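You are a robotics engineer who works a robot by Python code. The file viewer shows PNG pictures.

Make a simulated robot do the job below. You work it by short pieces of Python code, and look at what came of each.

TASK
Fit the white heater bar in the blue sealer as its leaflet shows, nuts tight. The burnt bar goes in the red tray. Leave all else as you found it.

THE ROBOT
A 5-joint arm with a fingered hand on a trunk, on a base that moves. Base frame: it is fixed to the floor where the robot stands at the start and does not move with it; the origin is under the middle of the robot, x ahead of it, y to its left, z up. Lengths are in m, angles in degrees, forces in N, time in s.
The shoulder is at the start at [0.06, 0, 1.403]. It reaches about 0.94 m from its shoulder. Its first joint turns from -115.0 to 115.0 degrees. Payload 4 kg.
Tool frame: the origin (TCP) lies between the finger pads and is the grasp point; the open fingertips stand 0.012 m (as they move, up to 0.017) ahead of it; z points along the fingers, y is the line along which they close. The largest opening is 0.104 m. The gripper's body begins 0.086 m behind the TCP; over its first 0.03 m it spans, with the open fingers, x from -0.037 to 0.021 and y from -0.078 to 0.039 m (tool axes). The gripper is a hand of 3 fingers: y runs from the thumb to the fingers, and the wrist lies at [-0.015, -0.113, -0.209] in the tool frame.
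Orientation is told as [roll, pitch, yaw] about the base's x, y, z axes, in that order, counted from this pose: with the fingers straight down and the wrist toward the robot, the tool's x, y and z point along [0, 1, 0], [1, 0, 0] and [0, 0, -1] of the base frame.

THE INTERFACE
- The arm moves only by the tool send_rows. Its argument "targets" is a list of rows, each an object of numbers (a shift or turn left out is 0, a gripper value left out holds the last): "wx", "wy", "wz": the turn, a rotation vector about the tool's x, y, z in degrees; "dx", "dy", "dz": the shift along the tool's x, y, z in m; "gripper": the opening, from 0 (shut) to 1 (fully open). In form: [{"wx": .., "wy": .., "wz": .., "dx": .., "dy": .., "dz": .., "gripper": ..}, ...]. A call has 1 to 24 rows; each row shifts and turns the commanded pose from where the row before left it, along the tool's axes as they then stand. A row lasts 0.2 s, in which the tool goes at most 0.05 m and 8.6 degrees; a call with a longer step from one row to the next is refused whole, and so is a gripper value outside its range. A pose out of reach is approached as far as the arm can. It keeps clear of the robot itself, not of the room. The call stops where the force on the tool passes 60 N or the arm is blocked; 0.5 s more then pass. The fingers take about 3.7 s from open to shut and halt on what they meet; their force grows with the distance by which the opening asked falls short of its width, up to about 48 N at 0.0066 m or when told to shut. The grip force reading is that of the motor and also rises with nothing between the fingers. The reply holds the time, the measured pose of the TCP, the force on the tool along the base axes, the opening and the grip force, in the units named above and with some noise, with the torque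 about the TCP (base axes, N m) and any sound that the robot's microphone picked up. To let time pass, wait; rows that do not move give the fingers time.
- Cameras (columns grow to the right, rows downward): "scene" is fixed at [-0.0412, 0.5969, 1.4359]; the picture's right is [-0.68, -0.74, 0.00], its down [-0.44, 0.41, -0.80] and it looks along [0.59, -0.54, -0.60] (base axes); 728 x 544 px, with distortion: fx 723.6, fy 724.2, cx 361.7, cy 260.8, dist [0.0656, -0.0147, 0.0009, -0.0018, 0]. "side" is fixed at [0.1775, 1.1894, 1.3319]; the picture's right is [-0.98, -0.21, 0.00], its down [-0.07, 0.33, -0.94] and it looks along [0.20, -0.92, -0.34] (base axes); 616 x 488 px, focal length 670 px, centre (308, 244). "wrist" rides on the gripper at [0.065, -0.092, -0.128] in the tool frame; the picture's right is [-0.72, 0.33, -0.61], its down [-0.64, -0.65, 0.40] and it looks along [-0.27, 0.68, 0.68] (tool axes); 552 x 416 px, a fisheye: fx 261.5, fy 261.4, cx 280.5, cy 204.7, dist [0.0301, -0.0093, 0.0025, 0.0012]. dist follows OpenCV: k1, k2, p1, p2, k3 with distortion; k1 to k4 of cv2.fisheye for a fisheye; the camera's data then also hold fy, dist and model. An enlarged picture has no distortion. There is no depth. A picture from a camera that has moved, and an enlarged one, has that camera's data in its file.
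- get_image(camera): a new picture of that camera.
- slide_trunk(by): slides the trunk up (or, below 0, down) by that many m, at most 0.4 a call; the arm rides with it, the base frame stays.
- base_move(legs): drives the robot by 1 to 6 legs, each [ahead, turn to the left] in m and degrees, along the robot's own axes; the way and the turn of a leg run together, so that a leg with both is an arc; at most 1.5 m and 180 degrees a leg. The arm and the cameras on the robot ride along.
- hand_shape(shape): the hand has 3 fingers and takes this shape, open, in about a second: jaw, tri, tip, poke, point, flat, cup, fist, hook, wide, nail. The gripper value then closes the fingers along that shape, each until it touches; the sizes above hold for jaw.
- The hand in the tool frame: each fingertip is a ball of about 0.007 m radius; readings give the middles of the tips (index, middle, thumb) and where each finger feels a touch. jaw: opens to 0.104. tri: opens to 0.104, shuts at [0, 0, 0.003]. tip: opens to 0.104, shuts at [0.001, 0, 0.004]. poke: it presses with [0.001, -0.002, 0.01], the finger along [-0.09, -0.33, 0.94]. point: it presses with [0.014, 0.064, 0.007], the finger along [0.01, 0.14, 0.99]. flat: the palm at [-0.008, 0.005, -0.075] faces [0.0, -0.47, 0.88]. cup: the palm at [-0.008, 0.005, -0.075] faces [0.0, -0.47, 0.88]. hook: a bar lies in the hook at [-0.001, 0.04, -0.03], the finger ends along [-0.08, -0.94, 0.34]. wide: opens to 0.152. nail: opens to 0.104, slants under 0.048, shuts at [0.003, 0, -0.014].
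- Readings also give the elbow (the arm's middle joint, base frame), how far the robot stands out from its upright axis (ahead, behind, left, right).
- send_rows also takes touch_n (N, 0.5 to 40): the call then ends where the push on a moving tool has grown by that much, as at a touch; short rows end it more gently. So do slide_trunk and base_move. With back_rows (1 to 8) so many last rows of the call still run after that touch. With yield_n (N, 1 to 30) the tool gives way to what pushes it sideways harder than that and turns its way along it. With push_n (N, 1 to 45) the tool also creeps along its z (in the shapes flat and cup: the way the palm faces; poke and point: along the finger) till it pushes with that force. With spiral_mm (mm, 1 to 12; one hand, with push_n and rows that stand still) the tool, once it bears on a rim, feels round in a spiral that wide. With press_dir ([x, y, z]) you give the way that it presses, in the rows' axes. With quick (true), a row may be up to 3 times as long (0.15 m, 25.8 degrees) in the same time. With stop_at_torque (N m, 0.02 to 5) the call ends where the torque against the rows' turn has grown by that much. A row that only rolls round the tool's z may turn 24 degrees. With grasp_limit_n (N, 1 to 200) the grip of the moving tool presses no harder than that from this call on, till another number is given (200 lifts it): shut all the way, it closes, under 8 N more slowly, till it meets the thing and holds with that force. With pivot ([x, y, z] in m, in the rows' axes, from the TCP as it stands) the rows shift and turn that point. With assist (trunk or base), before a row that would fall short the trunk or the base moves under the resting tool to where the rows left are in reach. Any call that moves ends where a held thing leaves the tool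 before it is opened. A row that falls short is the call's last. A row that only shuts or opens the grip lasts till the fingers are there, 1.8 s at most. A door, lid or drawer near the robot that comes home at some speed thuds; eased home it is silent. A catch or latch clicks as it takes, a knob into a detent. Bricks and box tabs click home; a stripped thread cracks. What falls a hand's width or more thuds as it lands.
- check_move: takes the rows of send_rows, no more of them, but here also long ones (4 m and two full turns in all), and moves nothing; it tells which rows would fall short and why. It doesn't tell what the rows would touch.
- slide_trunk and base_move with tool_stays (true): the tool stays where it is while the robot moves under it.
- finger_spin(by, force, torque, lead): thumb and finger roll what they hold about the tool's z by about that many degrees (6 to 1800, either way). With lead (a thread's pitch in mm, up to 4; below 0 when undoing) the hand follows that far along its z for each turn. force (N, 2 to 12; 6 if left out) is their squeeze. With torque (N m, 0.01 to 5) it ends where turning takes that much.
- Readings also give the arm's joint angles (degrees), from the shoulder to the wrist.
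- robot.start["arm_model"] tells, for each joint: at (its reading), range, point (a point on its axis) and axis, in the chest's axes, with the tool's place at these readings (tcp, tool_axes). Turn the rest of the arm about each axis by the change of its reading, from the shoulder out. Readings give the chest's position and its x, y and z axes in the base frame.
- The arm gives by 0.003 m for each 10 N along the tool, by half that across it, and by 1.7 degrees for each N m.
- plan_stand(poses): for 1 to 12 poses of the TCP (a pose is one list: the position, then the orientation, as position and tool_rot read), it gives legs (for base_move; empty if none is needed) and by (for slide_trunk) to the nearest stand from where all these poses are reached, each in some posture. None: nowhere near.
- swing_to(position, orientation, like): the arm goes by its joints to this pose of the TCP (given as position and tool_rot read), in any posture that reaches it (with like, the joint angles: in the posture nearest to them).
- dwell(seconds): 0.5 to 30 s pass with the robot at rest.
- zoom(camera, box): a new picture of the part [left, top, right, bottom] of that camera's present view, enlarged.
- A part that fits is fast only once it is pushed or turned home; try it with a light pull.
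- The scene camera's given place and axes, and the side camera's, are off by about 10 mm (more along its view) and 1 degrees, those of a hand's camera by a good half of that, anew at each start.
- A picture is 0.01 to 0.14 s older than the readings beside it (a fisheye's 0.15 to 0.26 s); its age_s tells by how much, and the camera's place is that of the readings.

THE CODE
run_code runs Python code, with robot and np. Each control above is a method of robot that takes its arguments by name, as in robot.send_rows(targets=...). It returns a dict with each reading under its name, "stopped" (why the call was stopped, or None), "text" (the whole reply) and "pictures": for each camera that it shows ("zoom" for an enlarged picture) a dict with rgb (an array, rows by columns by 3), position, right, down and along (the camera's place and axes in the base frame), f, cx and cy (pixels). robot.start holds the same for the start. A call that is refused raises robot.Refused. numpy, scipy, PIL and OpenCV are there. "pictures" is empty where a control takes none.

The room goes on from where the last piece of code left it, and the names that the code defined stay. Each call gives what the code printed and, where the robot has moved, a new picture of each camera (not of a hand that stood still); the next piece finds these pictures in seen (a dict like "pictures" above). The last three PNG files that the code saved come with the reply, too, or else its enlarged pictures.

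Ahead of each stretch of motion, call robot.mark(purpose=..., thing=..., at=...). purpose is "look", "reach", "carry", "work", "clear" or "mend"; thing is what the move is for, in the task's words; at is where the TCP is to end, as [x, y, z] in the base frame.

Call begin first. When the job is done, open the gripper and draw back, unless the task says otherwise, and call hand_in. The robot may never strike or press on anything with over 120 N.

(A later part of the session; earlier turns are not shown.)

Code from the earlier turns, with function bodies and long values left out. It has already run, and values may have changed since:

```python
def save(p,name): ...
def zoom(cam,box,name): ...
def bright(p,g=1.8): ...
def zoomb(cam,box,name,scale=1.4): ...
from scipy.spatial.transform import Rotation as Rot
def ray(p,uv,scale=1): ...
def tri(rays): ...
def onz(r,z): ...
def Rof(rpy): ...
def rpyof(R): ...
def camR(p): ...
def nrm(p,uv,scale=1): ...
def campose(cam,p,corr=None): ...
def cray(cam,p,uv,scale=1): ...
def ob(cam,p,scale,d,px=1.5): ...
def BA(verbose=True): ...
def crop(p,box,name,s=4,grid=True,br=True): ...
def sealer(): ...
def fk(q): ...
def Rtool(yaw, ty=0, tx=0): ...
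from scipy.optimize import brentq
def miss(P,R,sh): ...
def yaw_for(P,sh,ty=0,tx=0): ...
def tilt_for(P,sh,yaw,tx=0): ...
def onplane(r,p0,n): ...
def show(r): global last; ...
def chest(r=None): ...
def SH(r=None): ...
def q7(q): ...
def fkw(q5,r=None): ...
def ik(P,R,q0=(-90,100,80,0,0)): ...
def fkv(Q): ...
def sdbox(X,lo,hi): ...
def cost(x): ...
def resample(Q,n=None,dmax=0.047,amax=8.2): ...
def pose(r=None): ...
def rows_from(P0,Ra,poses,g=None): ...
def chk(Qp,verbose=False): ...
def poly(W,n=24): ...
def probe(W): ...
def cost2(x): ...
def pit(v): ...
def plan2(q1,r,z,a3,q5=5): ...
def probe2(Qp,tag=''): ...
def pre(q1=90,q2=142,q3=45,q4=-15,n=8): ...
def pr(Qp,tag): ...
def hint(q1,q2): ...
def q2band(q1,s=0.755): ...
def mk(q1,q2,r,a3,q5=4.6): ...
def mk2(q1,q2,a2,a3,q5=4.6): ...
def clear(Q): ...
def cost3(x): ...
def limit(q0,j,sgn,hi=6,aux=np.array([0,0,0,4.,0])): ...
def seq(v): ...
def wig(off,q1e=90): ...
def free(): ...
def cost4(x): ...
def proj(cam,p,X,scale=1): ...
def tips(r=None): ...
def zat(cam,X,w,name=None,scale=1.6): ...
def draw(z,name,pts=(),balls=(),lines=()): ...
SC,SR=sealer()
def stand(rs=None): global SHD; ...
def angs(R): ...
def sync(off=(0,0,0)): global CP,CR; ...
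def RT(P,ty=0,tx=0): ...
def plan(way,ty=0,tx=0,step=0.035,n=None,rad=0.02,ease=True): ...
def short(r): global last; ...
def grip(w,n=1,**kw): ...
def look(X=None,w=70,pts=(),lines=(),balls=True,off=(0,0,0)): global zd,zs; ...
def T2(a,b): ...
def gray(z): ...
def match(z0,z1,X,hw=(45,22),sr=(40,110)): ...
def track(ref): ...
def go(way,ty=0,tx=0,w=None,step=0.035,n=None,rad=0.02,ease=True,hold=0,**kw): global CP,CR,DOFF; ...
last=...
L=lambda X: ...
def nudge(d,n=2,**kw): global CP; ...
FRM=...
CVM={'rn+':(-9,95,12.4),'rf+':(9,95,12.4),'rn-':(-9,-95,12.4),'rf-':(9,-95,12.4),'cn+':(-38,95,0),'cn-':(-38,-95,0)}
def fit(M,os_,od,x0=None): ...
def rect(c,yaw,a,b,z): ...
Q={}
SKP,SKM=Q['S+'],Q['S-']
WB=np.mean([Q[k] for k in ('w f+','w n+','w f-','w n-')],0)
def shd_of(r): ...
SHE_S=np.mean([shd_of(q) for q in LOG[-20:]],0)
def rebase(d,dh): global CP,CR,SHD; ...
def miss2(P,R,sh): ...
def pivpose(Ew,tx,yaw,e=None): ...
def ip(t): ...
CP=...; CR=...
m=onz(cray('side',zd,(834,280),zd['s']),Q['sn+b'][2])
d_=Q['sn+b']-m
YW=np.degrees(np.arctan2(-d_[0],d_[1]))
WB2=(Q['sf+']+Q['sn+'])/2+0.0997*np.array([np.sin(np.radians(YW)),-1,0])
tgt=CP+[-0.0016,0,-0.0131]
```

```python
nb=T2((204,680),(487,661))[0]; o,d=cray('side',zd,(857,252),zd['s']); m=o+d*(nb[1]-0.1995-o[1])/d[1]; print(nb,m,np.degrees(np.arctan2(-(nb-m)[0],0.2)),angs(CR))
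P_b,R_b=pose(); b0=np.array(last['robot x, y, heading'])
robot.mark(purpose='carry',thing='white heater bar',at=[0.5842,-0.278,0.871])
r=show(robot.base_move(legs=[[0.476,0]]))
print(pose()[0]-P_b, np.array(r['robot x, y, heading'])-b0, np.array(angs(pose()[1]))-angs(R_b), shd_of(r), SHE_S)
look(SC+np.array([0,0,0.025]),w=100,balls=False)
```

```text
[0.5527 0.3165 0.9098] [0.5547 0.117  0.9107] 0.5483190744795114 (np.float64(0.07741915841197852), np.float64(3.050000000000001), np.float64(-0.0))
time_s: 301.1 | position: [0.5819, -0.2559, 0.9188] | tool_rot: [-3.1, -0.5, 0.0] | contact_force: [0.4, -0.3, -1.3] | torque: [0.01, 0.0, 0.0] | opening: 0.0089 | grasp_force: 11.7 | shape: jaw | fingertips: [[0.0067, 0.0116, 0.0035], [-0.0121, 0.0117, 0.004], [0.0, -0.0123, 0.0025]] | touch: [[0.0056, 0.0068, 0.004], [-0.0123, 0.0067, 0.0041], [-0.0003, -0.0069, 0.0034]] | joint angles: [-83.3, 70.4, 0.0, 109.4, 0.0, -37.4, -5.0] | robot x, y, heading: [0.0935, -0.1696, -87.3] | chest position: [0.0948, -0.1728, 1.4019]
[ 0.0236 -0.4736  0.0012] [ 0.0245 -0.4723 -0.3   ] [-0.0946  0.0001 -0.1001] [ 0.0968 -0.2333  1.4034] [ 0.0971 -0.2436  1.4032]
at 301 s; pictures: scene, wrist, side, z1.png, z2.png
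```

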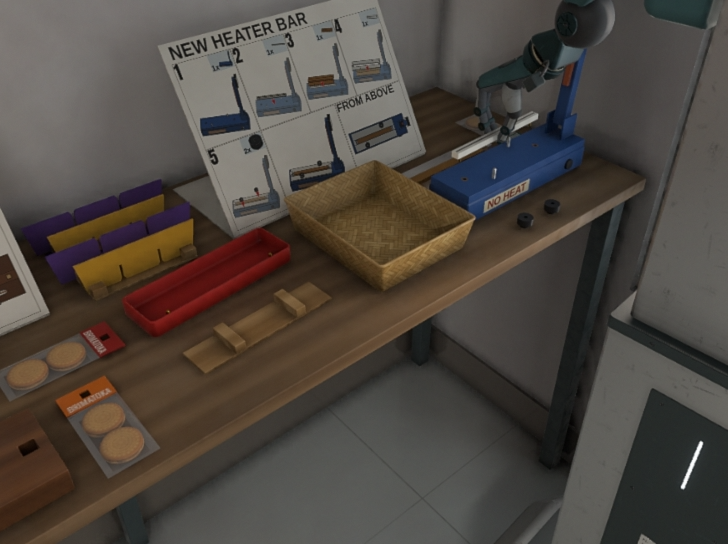

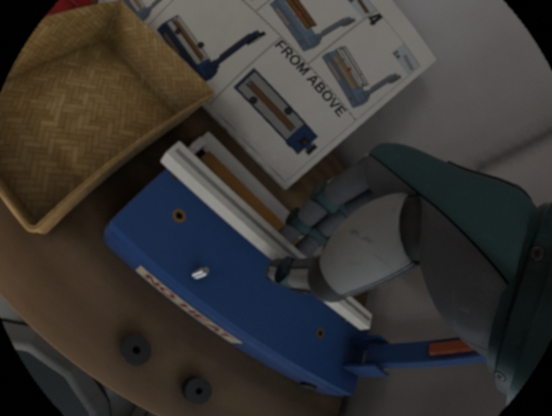

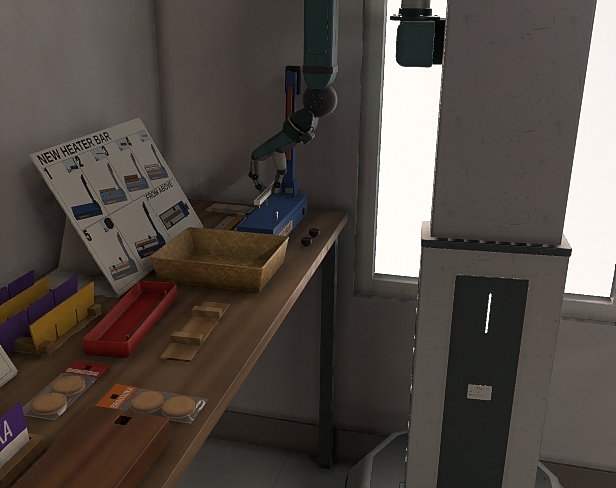

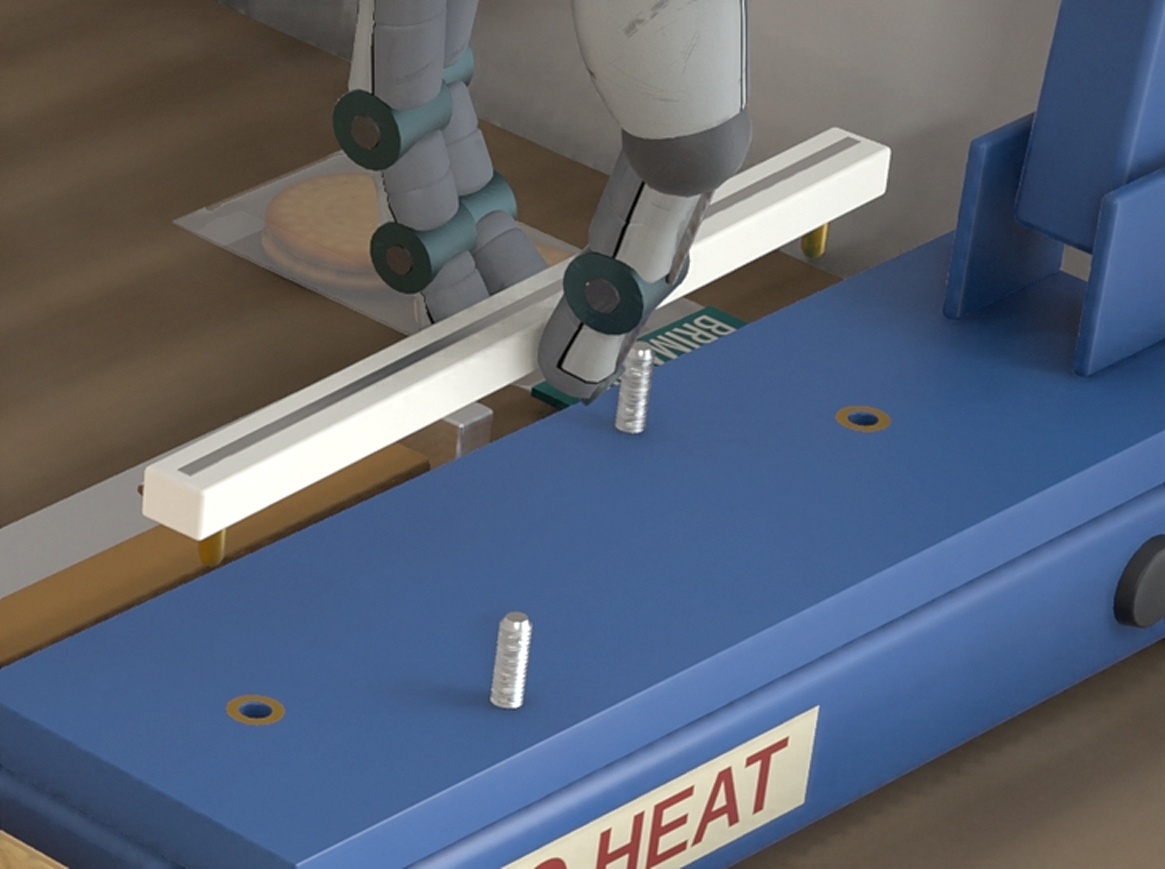

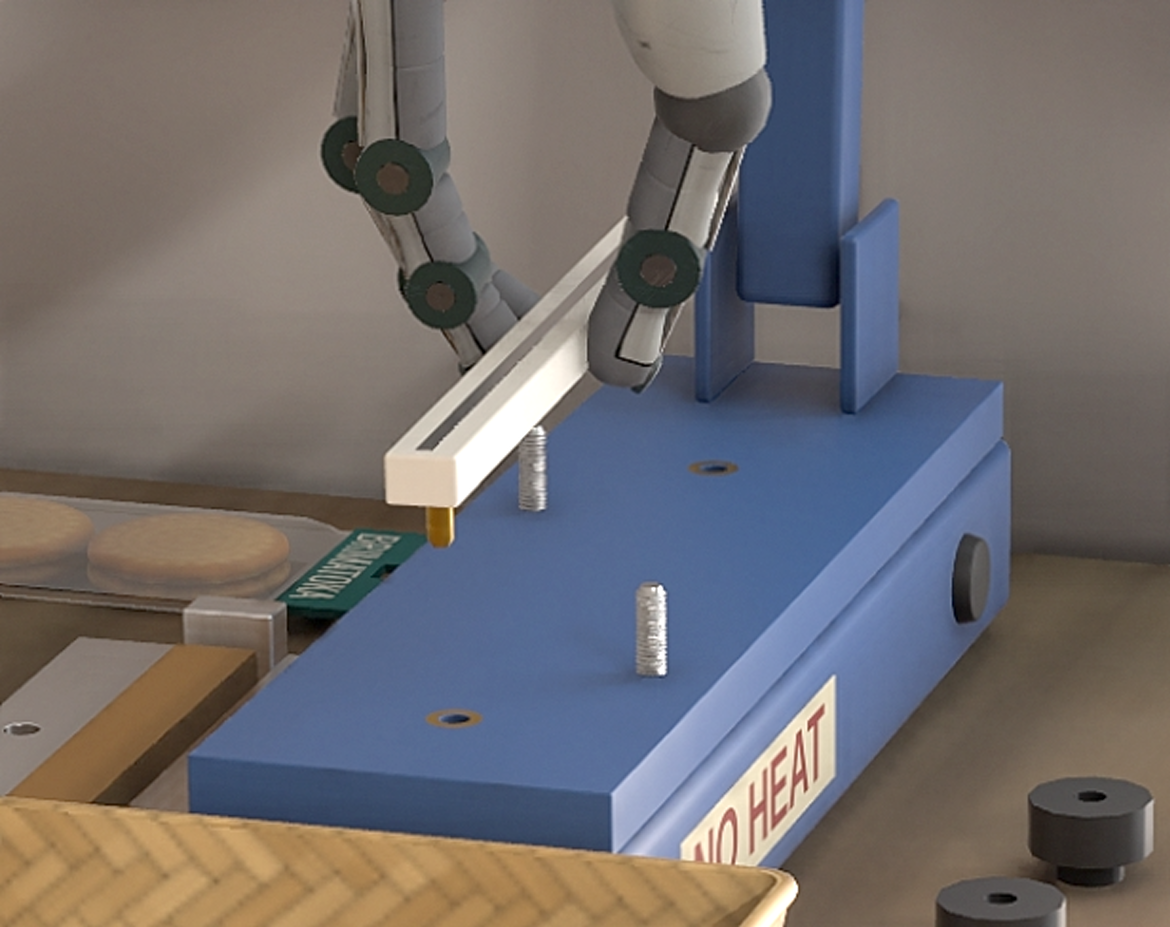

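```python
rebase(np.array([0.0236,-0.4736,0]),-0.1); print(CP,SHD,angs(CR))
BAR={'f+':(6.7,99.7,9.8),'n+':(-6.7,99.7,9.8),'f-':(6.7,-99.7,9.8),'n-':(-6.7,-99.7,9.8),'n+b':(-6.7,99.7,0.2),'f+b':(6.7,99.7,0.2),'n-b':(-6.7,-99.7,0.2),'p+':(0,88,-10),'p-':(0,-88,-10)}
x,WW=fit(BAR,{'f+':(145,466),'n+':(202,492),'n+b':(199,541),'f+b':(143,513),'f-':(835,127),'n-':(890,148),'n-b':(885,193),'p+':(210,563),'p-':(812,253)},{'f+':(386,454),'n+':(455,458),'n+b':(456,508),'f+b':(386,502),'p+':(441,545)})
print(L(WW(BAR['p+'])),L(WW(BAR['p-'])))
def inhand(W,p): return CR.T@(W(p)-CP)
def solve_place(a_t,b_t,A,B,tx,dz):
    # tool pose putting the hand-frame points a_t,b_t over A,B (mean height dz above them)
    def pr(ty):
        P=CP.copy()
        for _ in range(4): R=RT(P,ty,tx); P=(A+B)/2+[0,0,dz]-R@(a_t+b_t)/2
        return P,RT(P,ty,tx)
    def f(ty):
        d=pr(ty)[1]@(a_t-b_t); e=A-B; return d[0]*e[1]-d[1]*e[0]
    ty=brentq(f,-8,14); P,R=pr(ty); return P,ty,(P+R@a_t-A)*1000,(P+R@b_t-B)*1000
pa,pb=inhand(WW,BAR['p+']),inhand(WW,BAR['p-'])
print(solve_place(pa,pb,SKP,SKM,0,0.004))
```

```text
[ 0.5841 -0.2557  0.918 ] [ 0.0978 -0.2332  1.4022] (np.float64(-0.022580841588021473), np.float64(3.050000000000001), np.float64(3.1060104311167156e-18))
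fit xyz [-1.6 22.5 53.1] yaw,pitch,roll [ 2.36 -0.23  1.01] max res 0.81
[ -5.4 110.4  42.7] [  1.9 -65.5  43.4]
(array([ 0.5848, -0.2779,  0.8793]), 3.197649082043661, array([0.0056, 0.158 , 3.4588]), array([-0.0056, -0.158 ,  4.5412]))
at 301 s; pictures: none, as the robot has not moved
```

```python
P,tyb,_,_=solve_place(pa,pb,SKP,SKM,0,0.004)
r=go([P+[0,0,0.012],P],ty=tyb,tx=0,n=6,rad=0.01,hold=1)
look(SC+np.array([0,0,0.012]),w=90,balls=False)
```

```text
time_s: 302.8 | position: [0.5838, -0.2778, 0.8803] | tool_rot: [-3.2, -0.4, -2.4] | contact_force: [0.7, 0.1, -0.5] | torque: [0.02, 0.0, 0.02] | opening: 0.0089 | grasp_force: 12.0 | fingertips: [[0.0067, 0.0116, 0.0035], [-0.0121, 0.0117, 0.004], [0.0, -0.0123, 0.0025]] | touch: [[0.0062, 0.0077, 0.0039], [-0.0116, 0.0067, 0.004], [-0.0004, -0.0073, 0.0036]] | joint angles: [-80.7, 76.9, 0.0, 103.5, 0.0, -37.9, -5.3]
  read-cmd [-1.   0.1  1. ] [-0.02  0.    0.4 ]
at 303 s; pictures: scene, wrist, side, z1.png, z2.png
```

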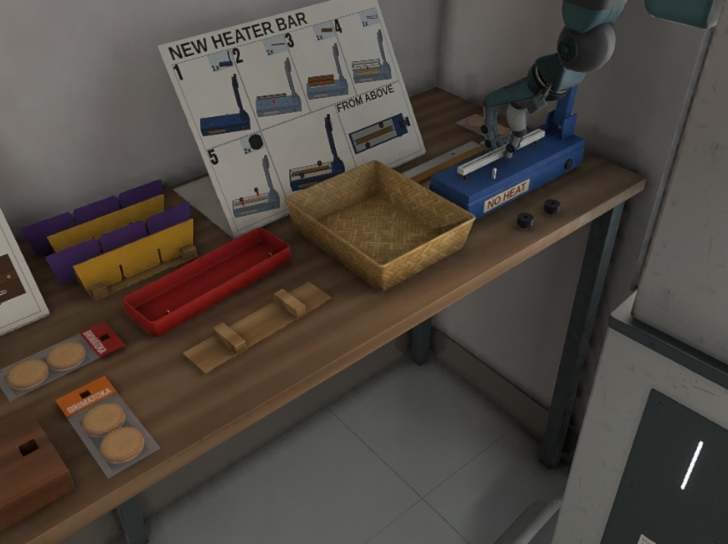

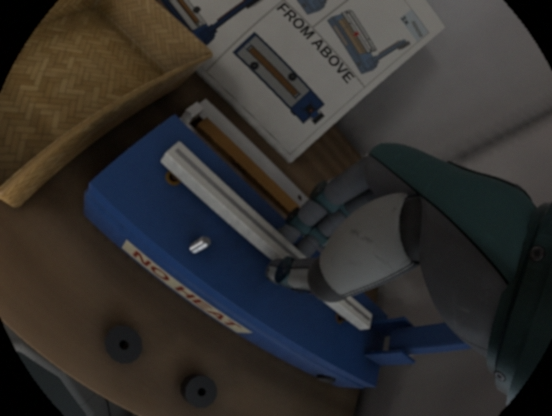

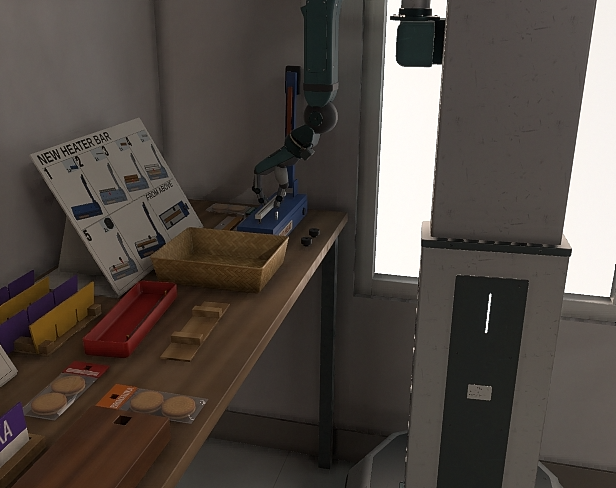

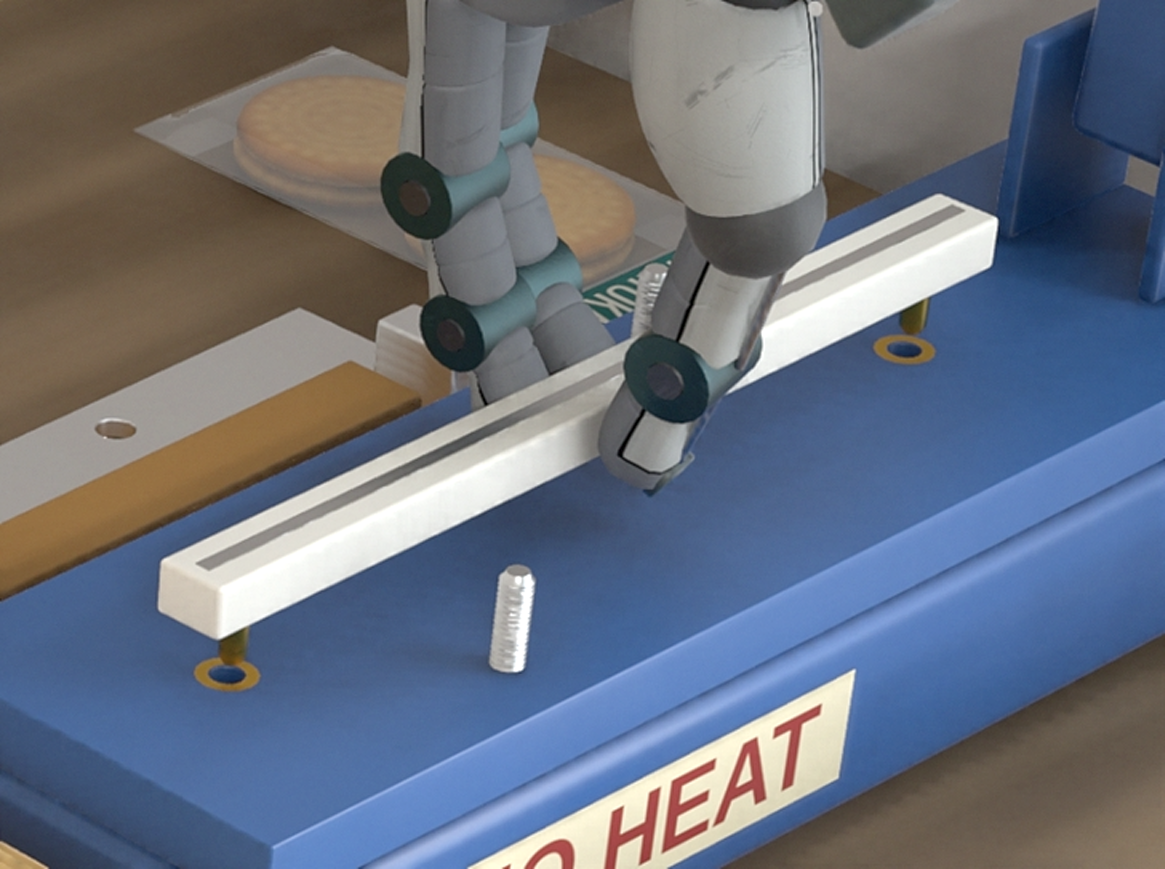

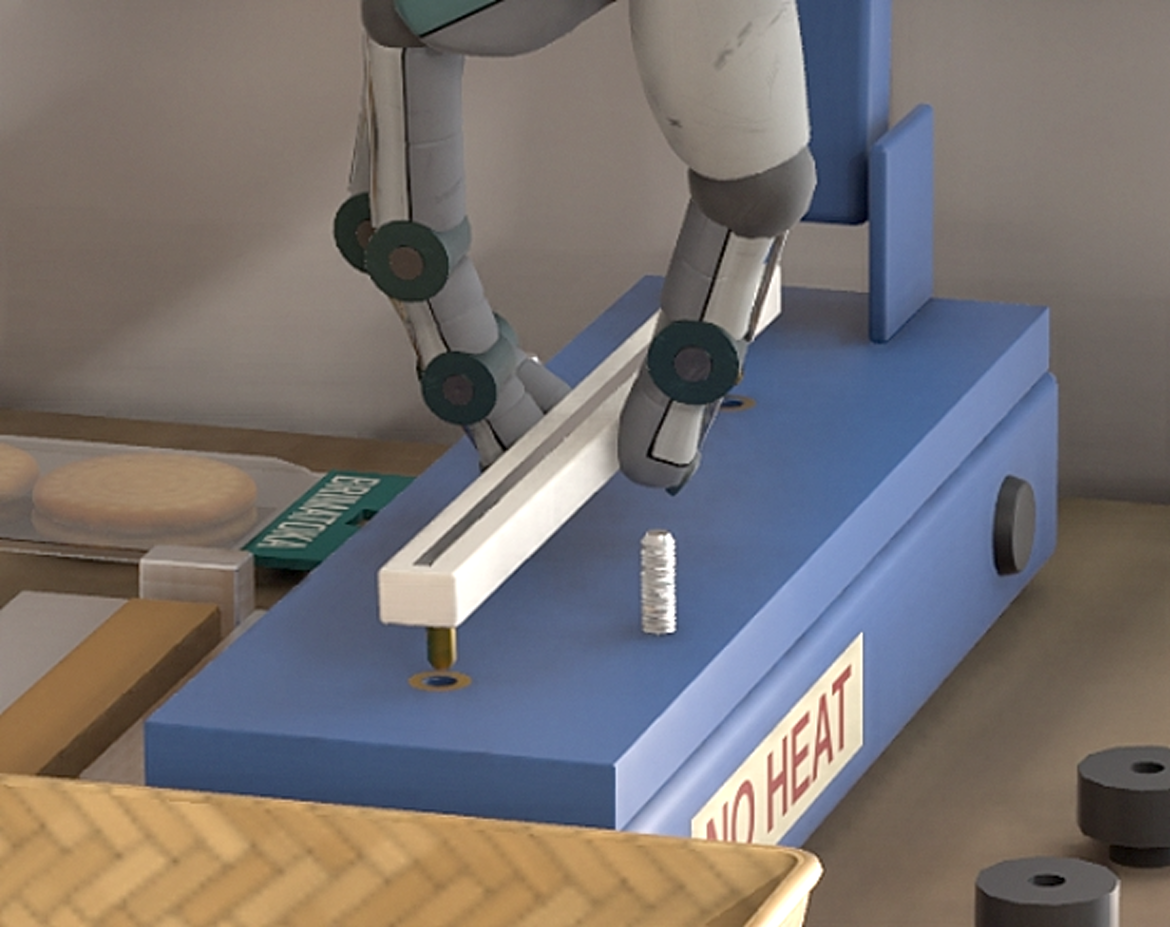

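```python
x,WW=fit(BAR,{'f+':(161,561),'n+':(221,589),'n+b':(218,640),'f+b':(158,609),'f-':(939,194),'n-':(997,217),'n-b':(992,265),'p+':(231,661),'p-':(911,331)},{'f+':(379,569),'n+':(455,574),'n+b':(456,628),'f+b':(380,622),'p+':(442,668),'n-b':(781,313),'n-':(781,266)})
print(L(WW(BAR['p+'])),L(WW(BAR['p-'])),L(T2((227,674),(440,681))[0]),L(SKM))
pa,pb=inhand(WW,BAR['p+']),inhand(WW,BAR['p-'])
P,tyb,ea,eb=solve_place(pa,pb,SKP,SKM,0,0.001); print(P-CP,tyb,ea,eb)
assert np.abs((P-CP)[:2]).max()<0.0015
robot.mark(purpose='work',thing='white heater bar',at=(P-[0,0,0.008]).tolist())
r=go([P,P-[0,0,0.008]],ty=tyb,tx=0,n=6,rad=0.0005,touch_n=3)
if r['stopped']: CP[:2]=P[:2]; CR=RT(CP,tyb,0)
look(SC+np.array([0,0,0.012]),w=90,balls=False)
```

```text
fit xyz [-0.4 -0.2 14.2] yaw,pitch,roll [-0.05 -0.33  1.41] max res 0.97
[-0.5 87.7  3.7] [ -0.7 -88.3   4.7] [-0.1 88.1  0.4] [ -0.3 -87.6   0.4]
[ 0.0004  0.0005 -0.0028] 3.1719192982285067 [0.0056 0.1586 0.5717] [-0.0056 -0.1586  1.4283]
time_s: 304.7 | position: [0.5848, -0.2765, 0.8707] | tool_rot: [-3.1, -0.4, -2.3] | contact_force: [-0.9, -0.6, -0.2] | torque: [0.02, -0.01, 0.0] | opening: 0.0088 | grasp_force: 12.0 | fingertips: [[0.0062, 0.011, 0.0041], [-0.0121, 0.0117, 0.004], [0.0, -0.0123, 0.0025]] | touch: [[0.0056, 0.0066, 0.0048], [-0.0113, 0.0066, 0.004], [-0.0002, -0.0073, 0.0026]] | joint angles: [-80.8, 78.5, 0.0, 101.9, 0.0, -37.9, -5.2] | stopped in row 6: the force on the tool changed by as much as was asked; the commanded pose now lies on the row's line, as far along as the tool got
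  (synced) stopped in row 6: the force on the tool changed by as much as was asked; the commanded pose now lies on the row's line, as far along as the tool got [ 0.5858 -0.2766  0.8697]
at 305 s; pictures: scene, wrist, side, z1.png, z2.png
```

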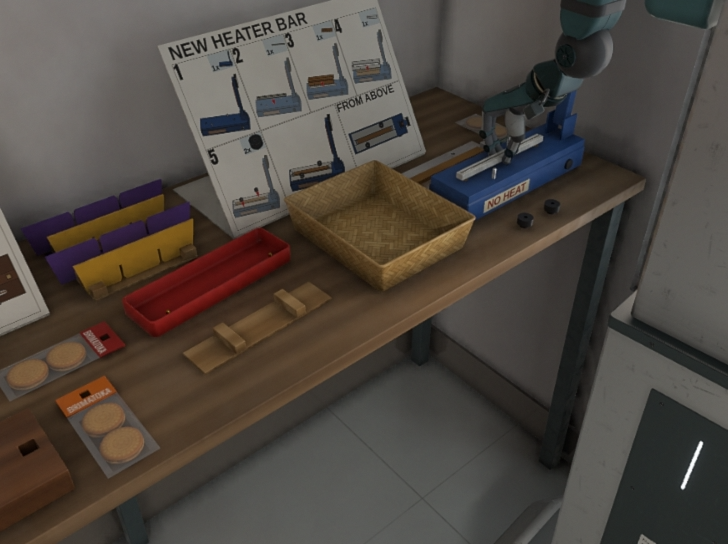

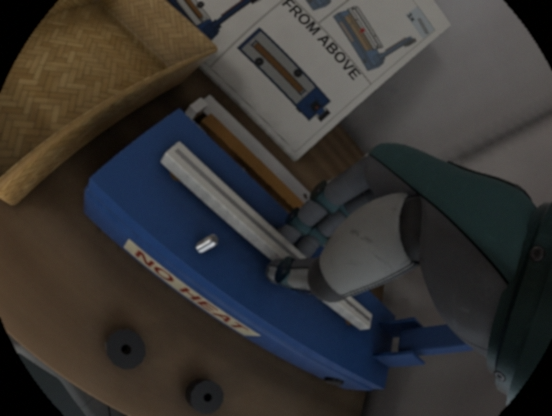

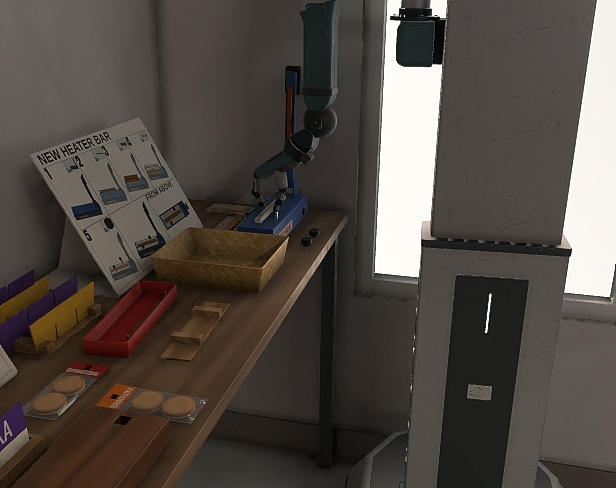

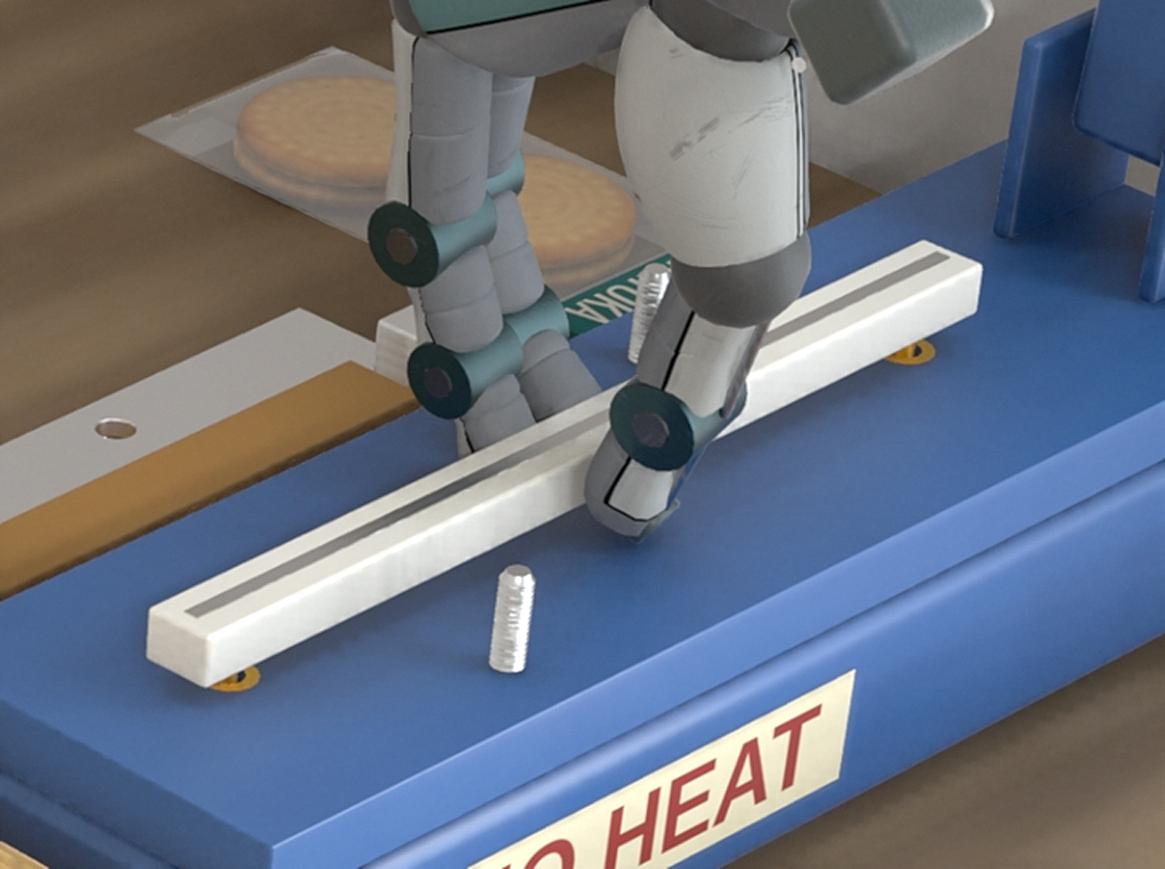

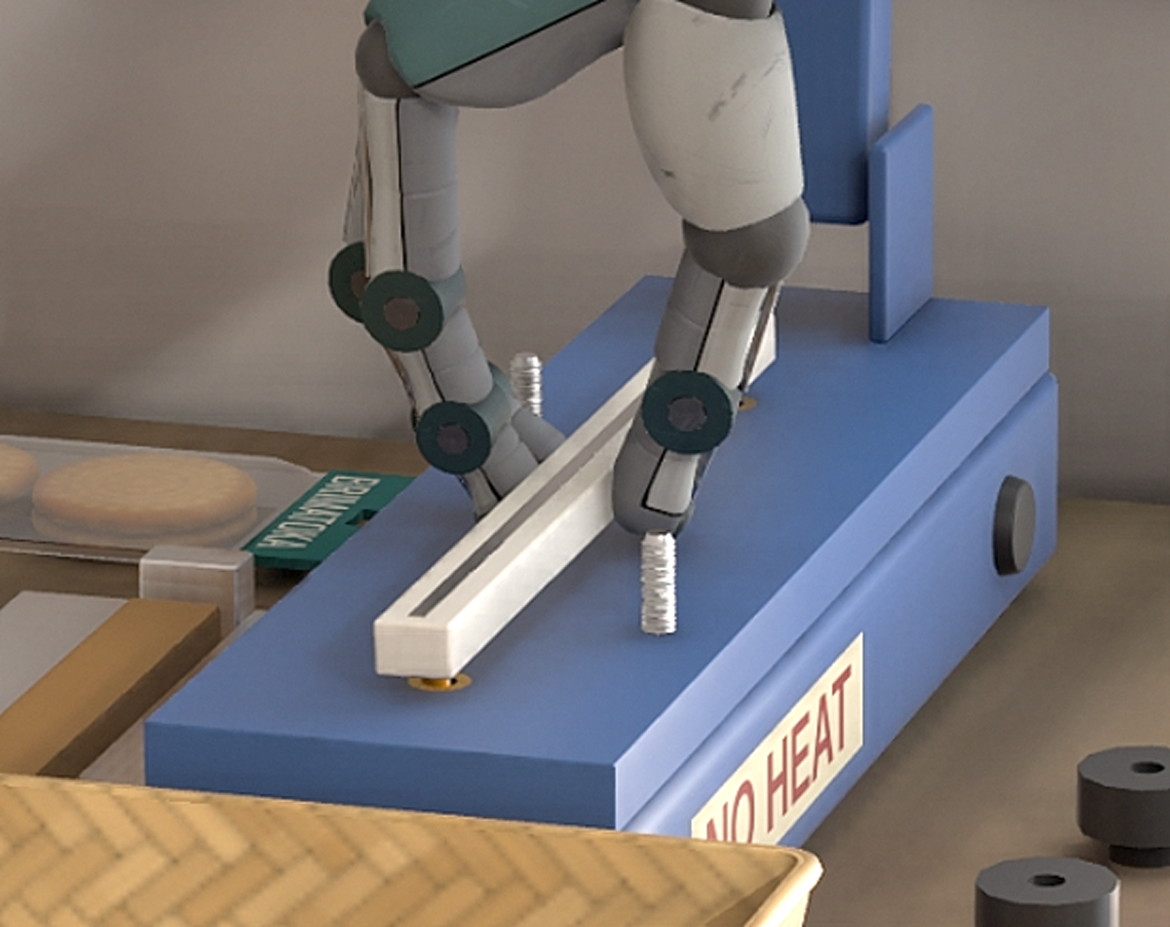

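```python
robot.mark(purpose='clear',thing='white heater bar',at=CP.tolist())
r=grip(0.020)
look(SC+np.array([0,0,0.012]),w=90,balls=False)
```

```text
time_s: 305.8 | position: [0.5849, -0.2765, 0.8708] | tool_rot: [-3.1, -0.3, -2.4] | contact_force: [-1.3, 0.2, 1.0] | mean force: [-0.05, -0.14, 0.79] | torque: [0.04, -0.04, 0.01] | opening: 0.019 | grasp_force: 0.1 | fingertips: [[0.0058, 0.0175, 0.0044], [-0.0117, 0.0175, 0.0041], [-0.001, -0.0178, 0.0031]] | touch: [[0.0089, 0.0182, 0.0126], -, -] | joint angles: [-80.8, 78.4, 0.0, 102.0, 0.0, -37.9, -5.2]
at 306 s; pictures: scene, wrist, side, z1.png, z2.png
```

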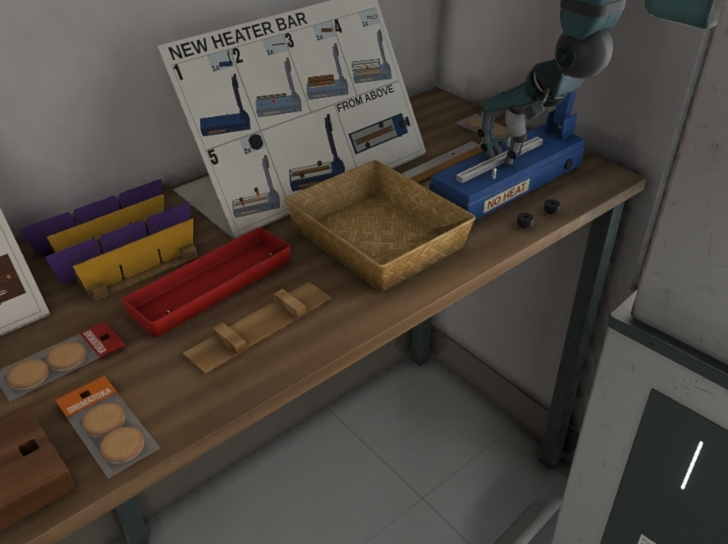

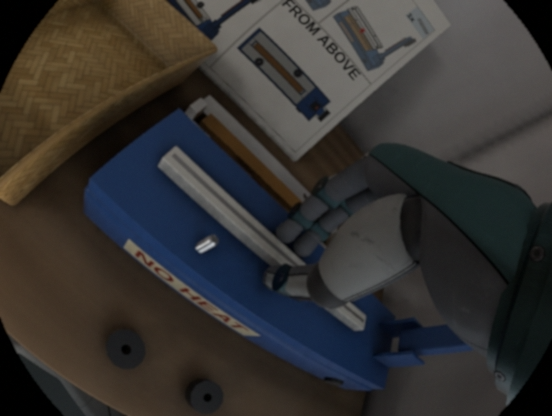

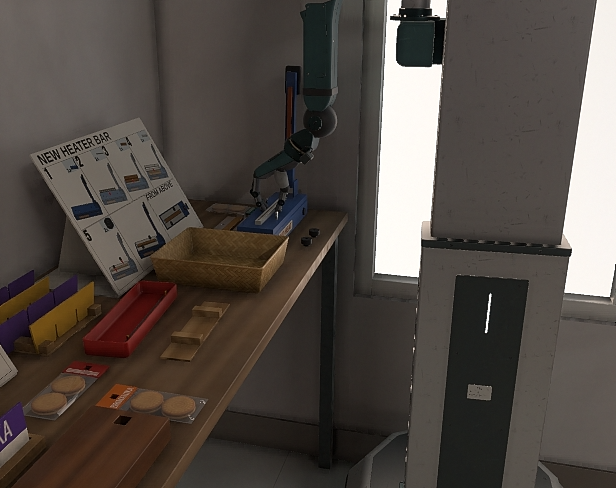

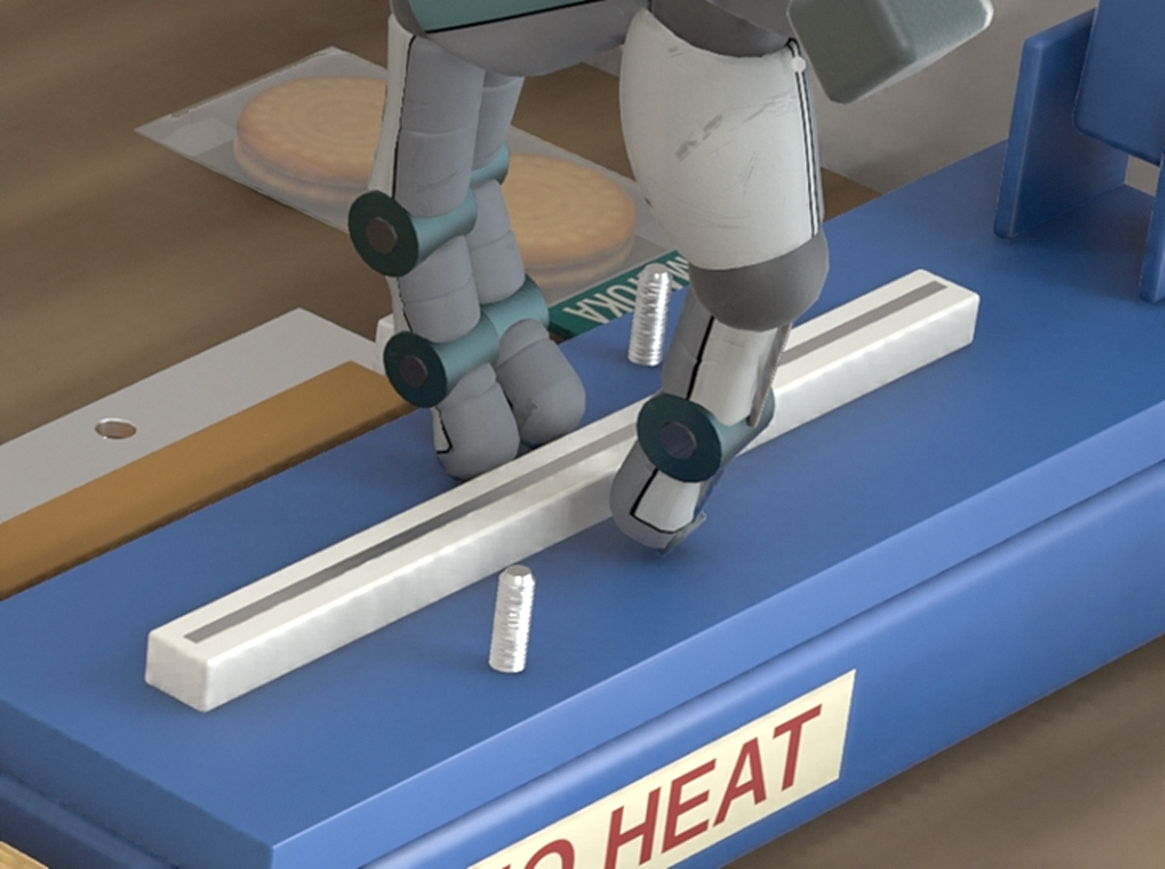

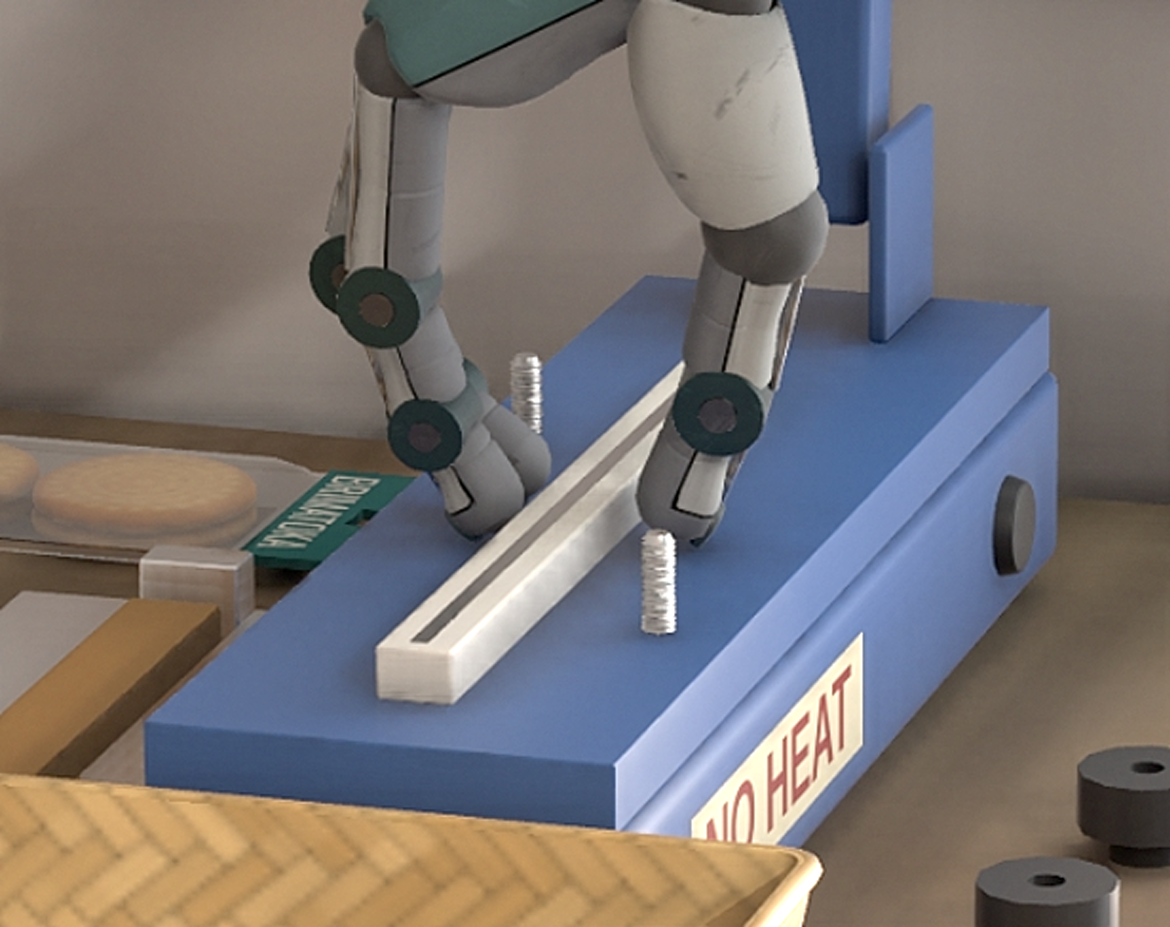

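```python
x,WW=fit(BAR,{'f+':(148,634),'n+':(208,662),'n+b':(204,713),'f+b':(146,681),'f-':(921,268),'n-':(979,296),'n-b':(972,343)},{'f+':(376,646),'n+':(451,651),'n+b':(453,704),'f+b':(377,698)})
assert abs(x[2])<0.6 and abs(x[4])<0.3
XBAR=x.copy()
robot.mark(purpose='reach',thing='brown cover and metal frame',at=[0.693,-0.264,0.80])
r=go([[CP[0],CP[1],0.912],[0.693,-0.264,0.908]],ty=3.6,tx=-2,n=8,rad=0.02,w=0.04)
r=short(robot.hand_shape(shape='nail'))
r=go([[0.693,-0.264,0.885]],ty=3.6,tx=-2,w=0.027,n=11)
look([0.69,-0.285,0.815],w=100,balls=False)
```

```text
fit xyz [0.4 0.6 0. ] yaw,pitch,roll [0.04 0.13 0.61] max res 0.38
time_s: 307.8 | position: [0.6917, -0.2637, 0.9096] | tool_rot: [-3.7, 1.3, 1.0] | contact_force: [0.4, 0.0, 1.2] | torque: [0.02, 0.03, -0.01] | opening: 0.0386 | grasp_force: 0.0 | fingertips: [[0.0061, 0.0274, 0.0039], [-0.0108, 0.0264, 0.0042], [-0.0002, -0.0282, 0.0032]] | joint angles: [-83.3, 76.5, 0.0, 84.8, 0.0, -17.1, -6.3]
  read-cmd [-1.3  0.3  1.6] [0.  0.1 0.7]
time_s: 308.7 | position: [0.6912, -0.2638, 0.9096] | tool_rot: [-3.7, 1.2, 1.0] | contact_force: [-0.5, -0.4, 0.3] | torque: [0.03, 0.0, 0.0] | opening: 0.1038 | grasp_force: 0.1 | fingertips: [[0.0008, 0.0576, 0.0018], [-0.0086, -0.0046, -0.0428], [0.0006, -0.0587, 0.0026]] | joint angles: [-83.3, 76.5, 0.0, 85.0, 0.0, -17.3, -6.3]
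time_s: 311.1 | position: [0.6912, -0.2636, 0.8876] | tool_rot: [-3.7, 1.2, 1.0] | contact_force: [-0.1, -1.0, 0.0] | torque: [0.0, 0.01, 0.01] | opening: 0.0274 | grasp_force: 0.0 | fingertips: [[0.0012, 0.0202, -0.0137], [-0.0089, -0.0034, -0.0472], [0.0024, -0.0208, -0.0151]] | joint angles: [-83.4, 80.1, 0.0, 81.6, 0.0, -17.6, -6.2]
  read-cmd [-1.8  0.4  2.6] [-0.   0.1  0.8]
at 311 s; pictures: scene, wrist, side, z1.png, z2.png
```

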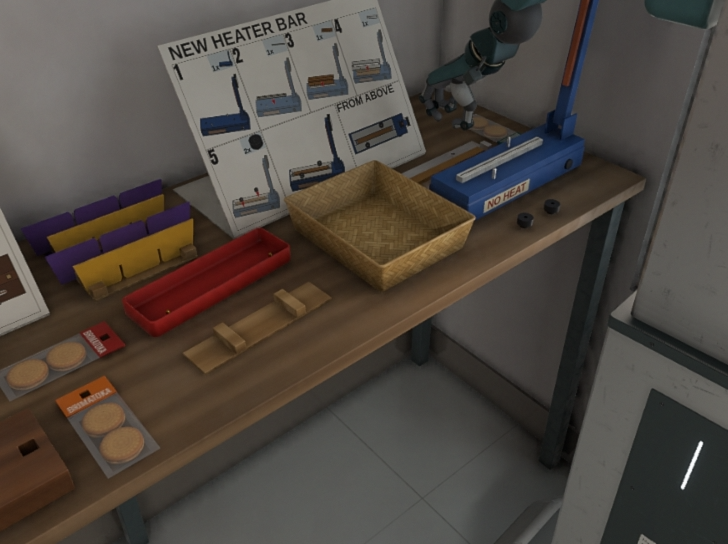

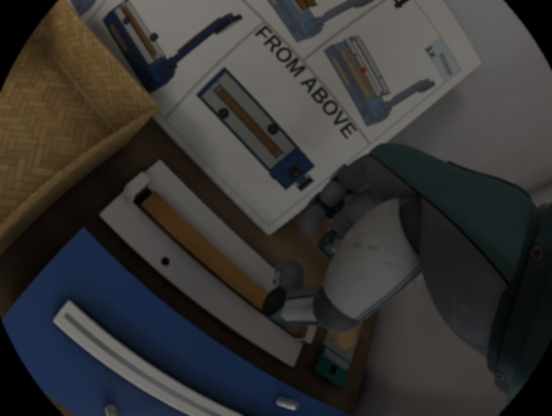

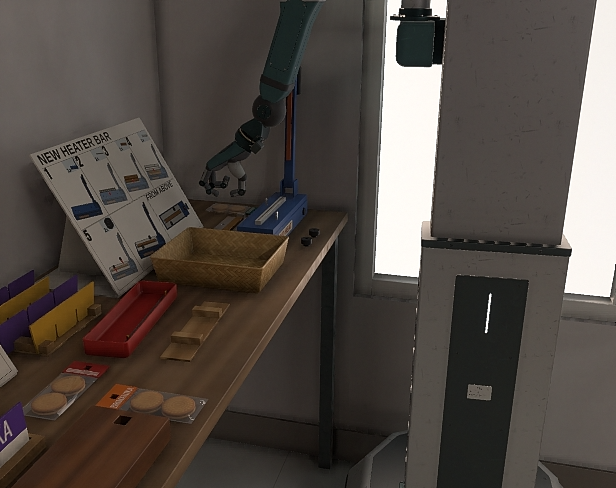

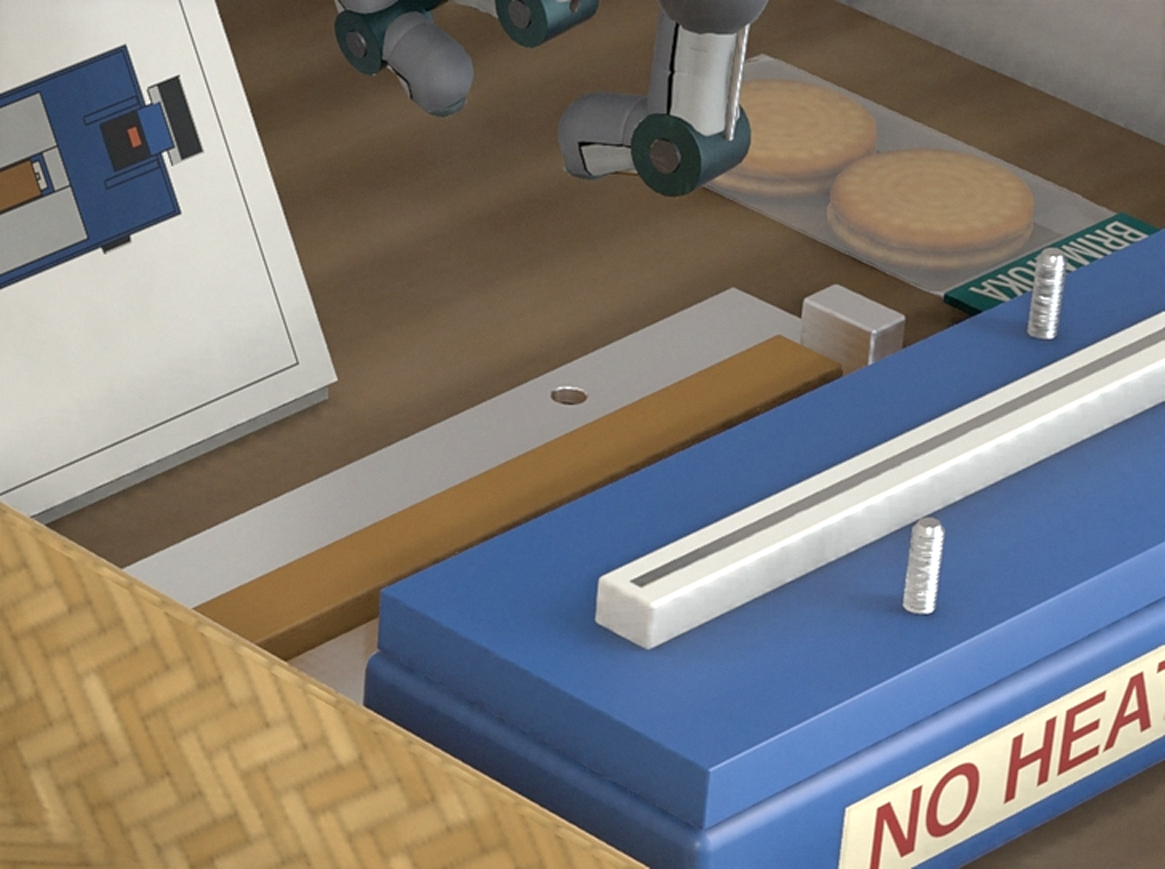

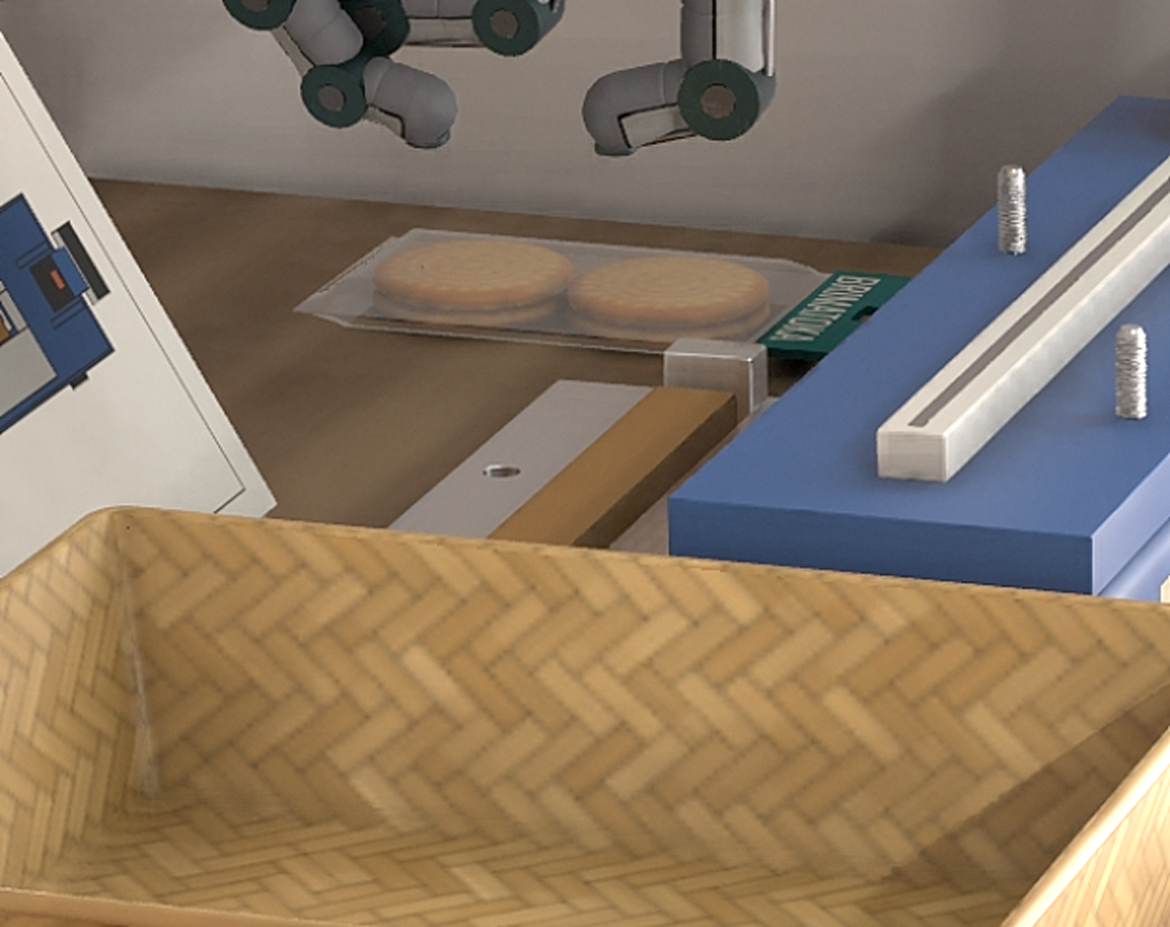

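```python
for n_,a,b in [('hF',(569,395),(501,470)),('f-',(733,288),(557,379)),('rf-',(778,335),(656,386)),('rn-',(841,366),(736,392)),('ix',(436,70),(420,106)),('th',(601,133),(624,110))]:
    t=T2(a,b); Q['c'+n_]=t[0]; print(n_,t[0],round(t[1]*1000,2))
zf=0.8042
a=onz(cray('scene',zs,(733,288),zs['s']),zf); b=onz(cray('scene',zs,(123,568),zs['s']),zf); print(a,b,np.degrees(np.arctan2(-(b-a)[0],(b-a)[1])))
a2=onz(cray('scene',zs,(778,335),zs['s']),zf+0.0072); b2=onz(cray('scene',zs,(194,608),zs['s']),zf+0.0072); print(a2,b2,np.degrees(np.arctan2(-(b2-a2)[0],(b2-a2)[1])))
YP=np.degrees(np.arctan2(-(b-a)[0],(b-a)[1])); Rz=Rot.from_euler('z',YP,degrees=True)
M={**FRM,**CVM}
cs=[Q['c'+k]-Rz.apply(np.array(M[k])/1000) for k in ('hF','f-','rf-','rn-')]; print(np.array(cs)); PC=np.mean(cs,0); print(PC)
print(tips())
```

```text
hF [ 0.7195 -0.314   0.8046] 0.06
f- [ 0.7286 -0.3777  0.8042] 0.19
rf- [ 0.6991 -0.3575  0.8113] 0.05
rn- [ 0.6807 -0.3563  0.8116] 0.14
ix [ 0.7139 -0.258   0.9002] 0.12
th [ 0.6712 -0.2591  0.9019] 0.12
[ 0.7283 -0.3775  0.8042] [ 0.7321 -0.1922  0.8042] -1.186540147136515
[ 0.6989 -0.3573  0.8114] [ 0.7025 -0.1827  0.8114] -1.1855156553441388
[[ 0.6925 -0.2634  0.7994]
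 [ 0.6929 -0.2635  0.799 ]
 [ 0.6921 -0.2624  0.7989]
 [ 0.6916 -0.2615  0.7992]]
[ 0.6923 -0.2627  0.7991]
[[ 0.7116 -0.2612  0.9008]
 [ 0.6889 -0.2695  0.9353]
 [ 0.6707 -0.2606  0.9029]]
at 311 s; pictures: none, as the robot has not moved
```

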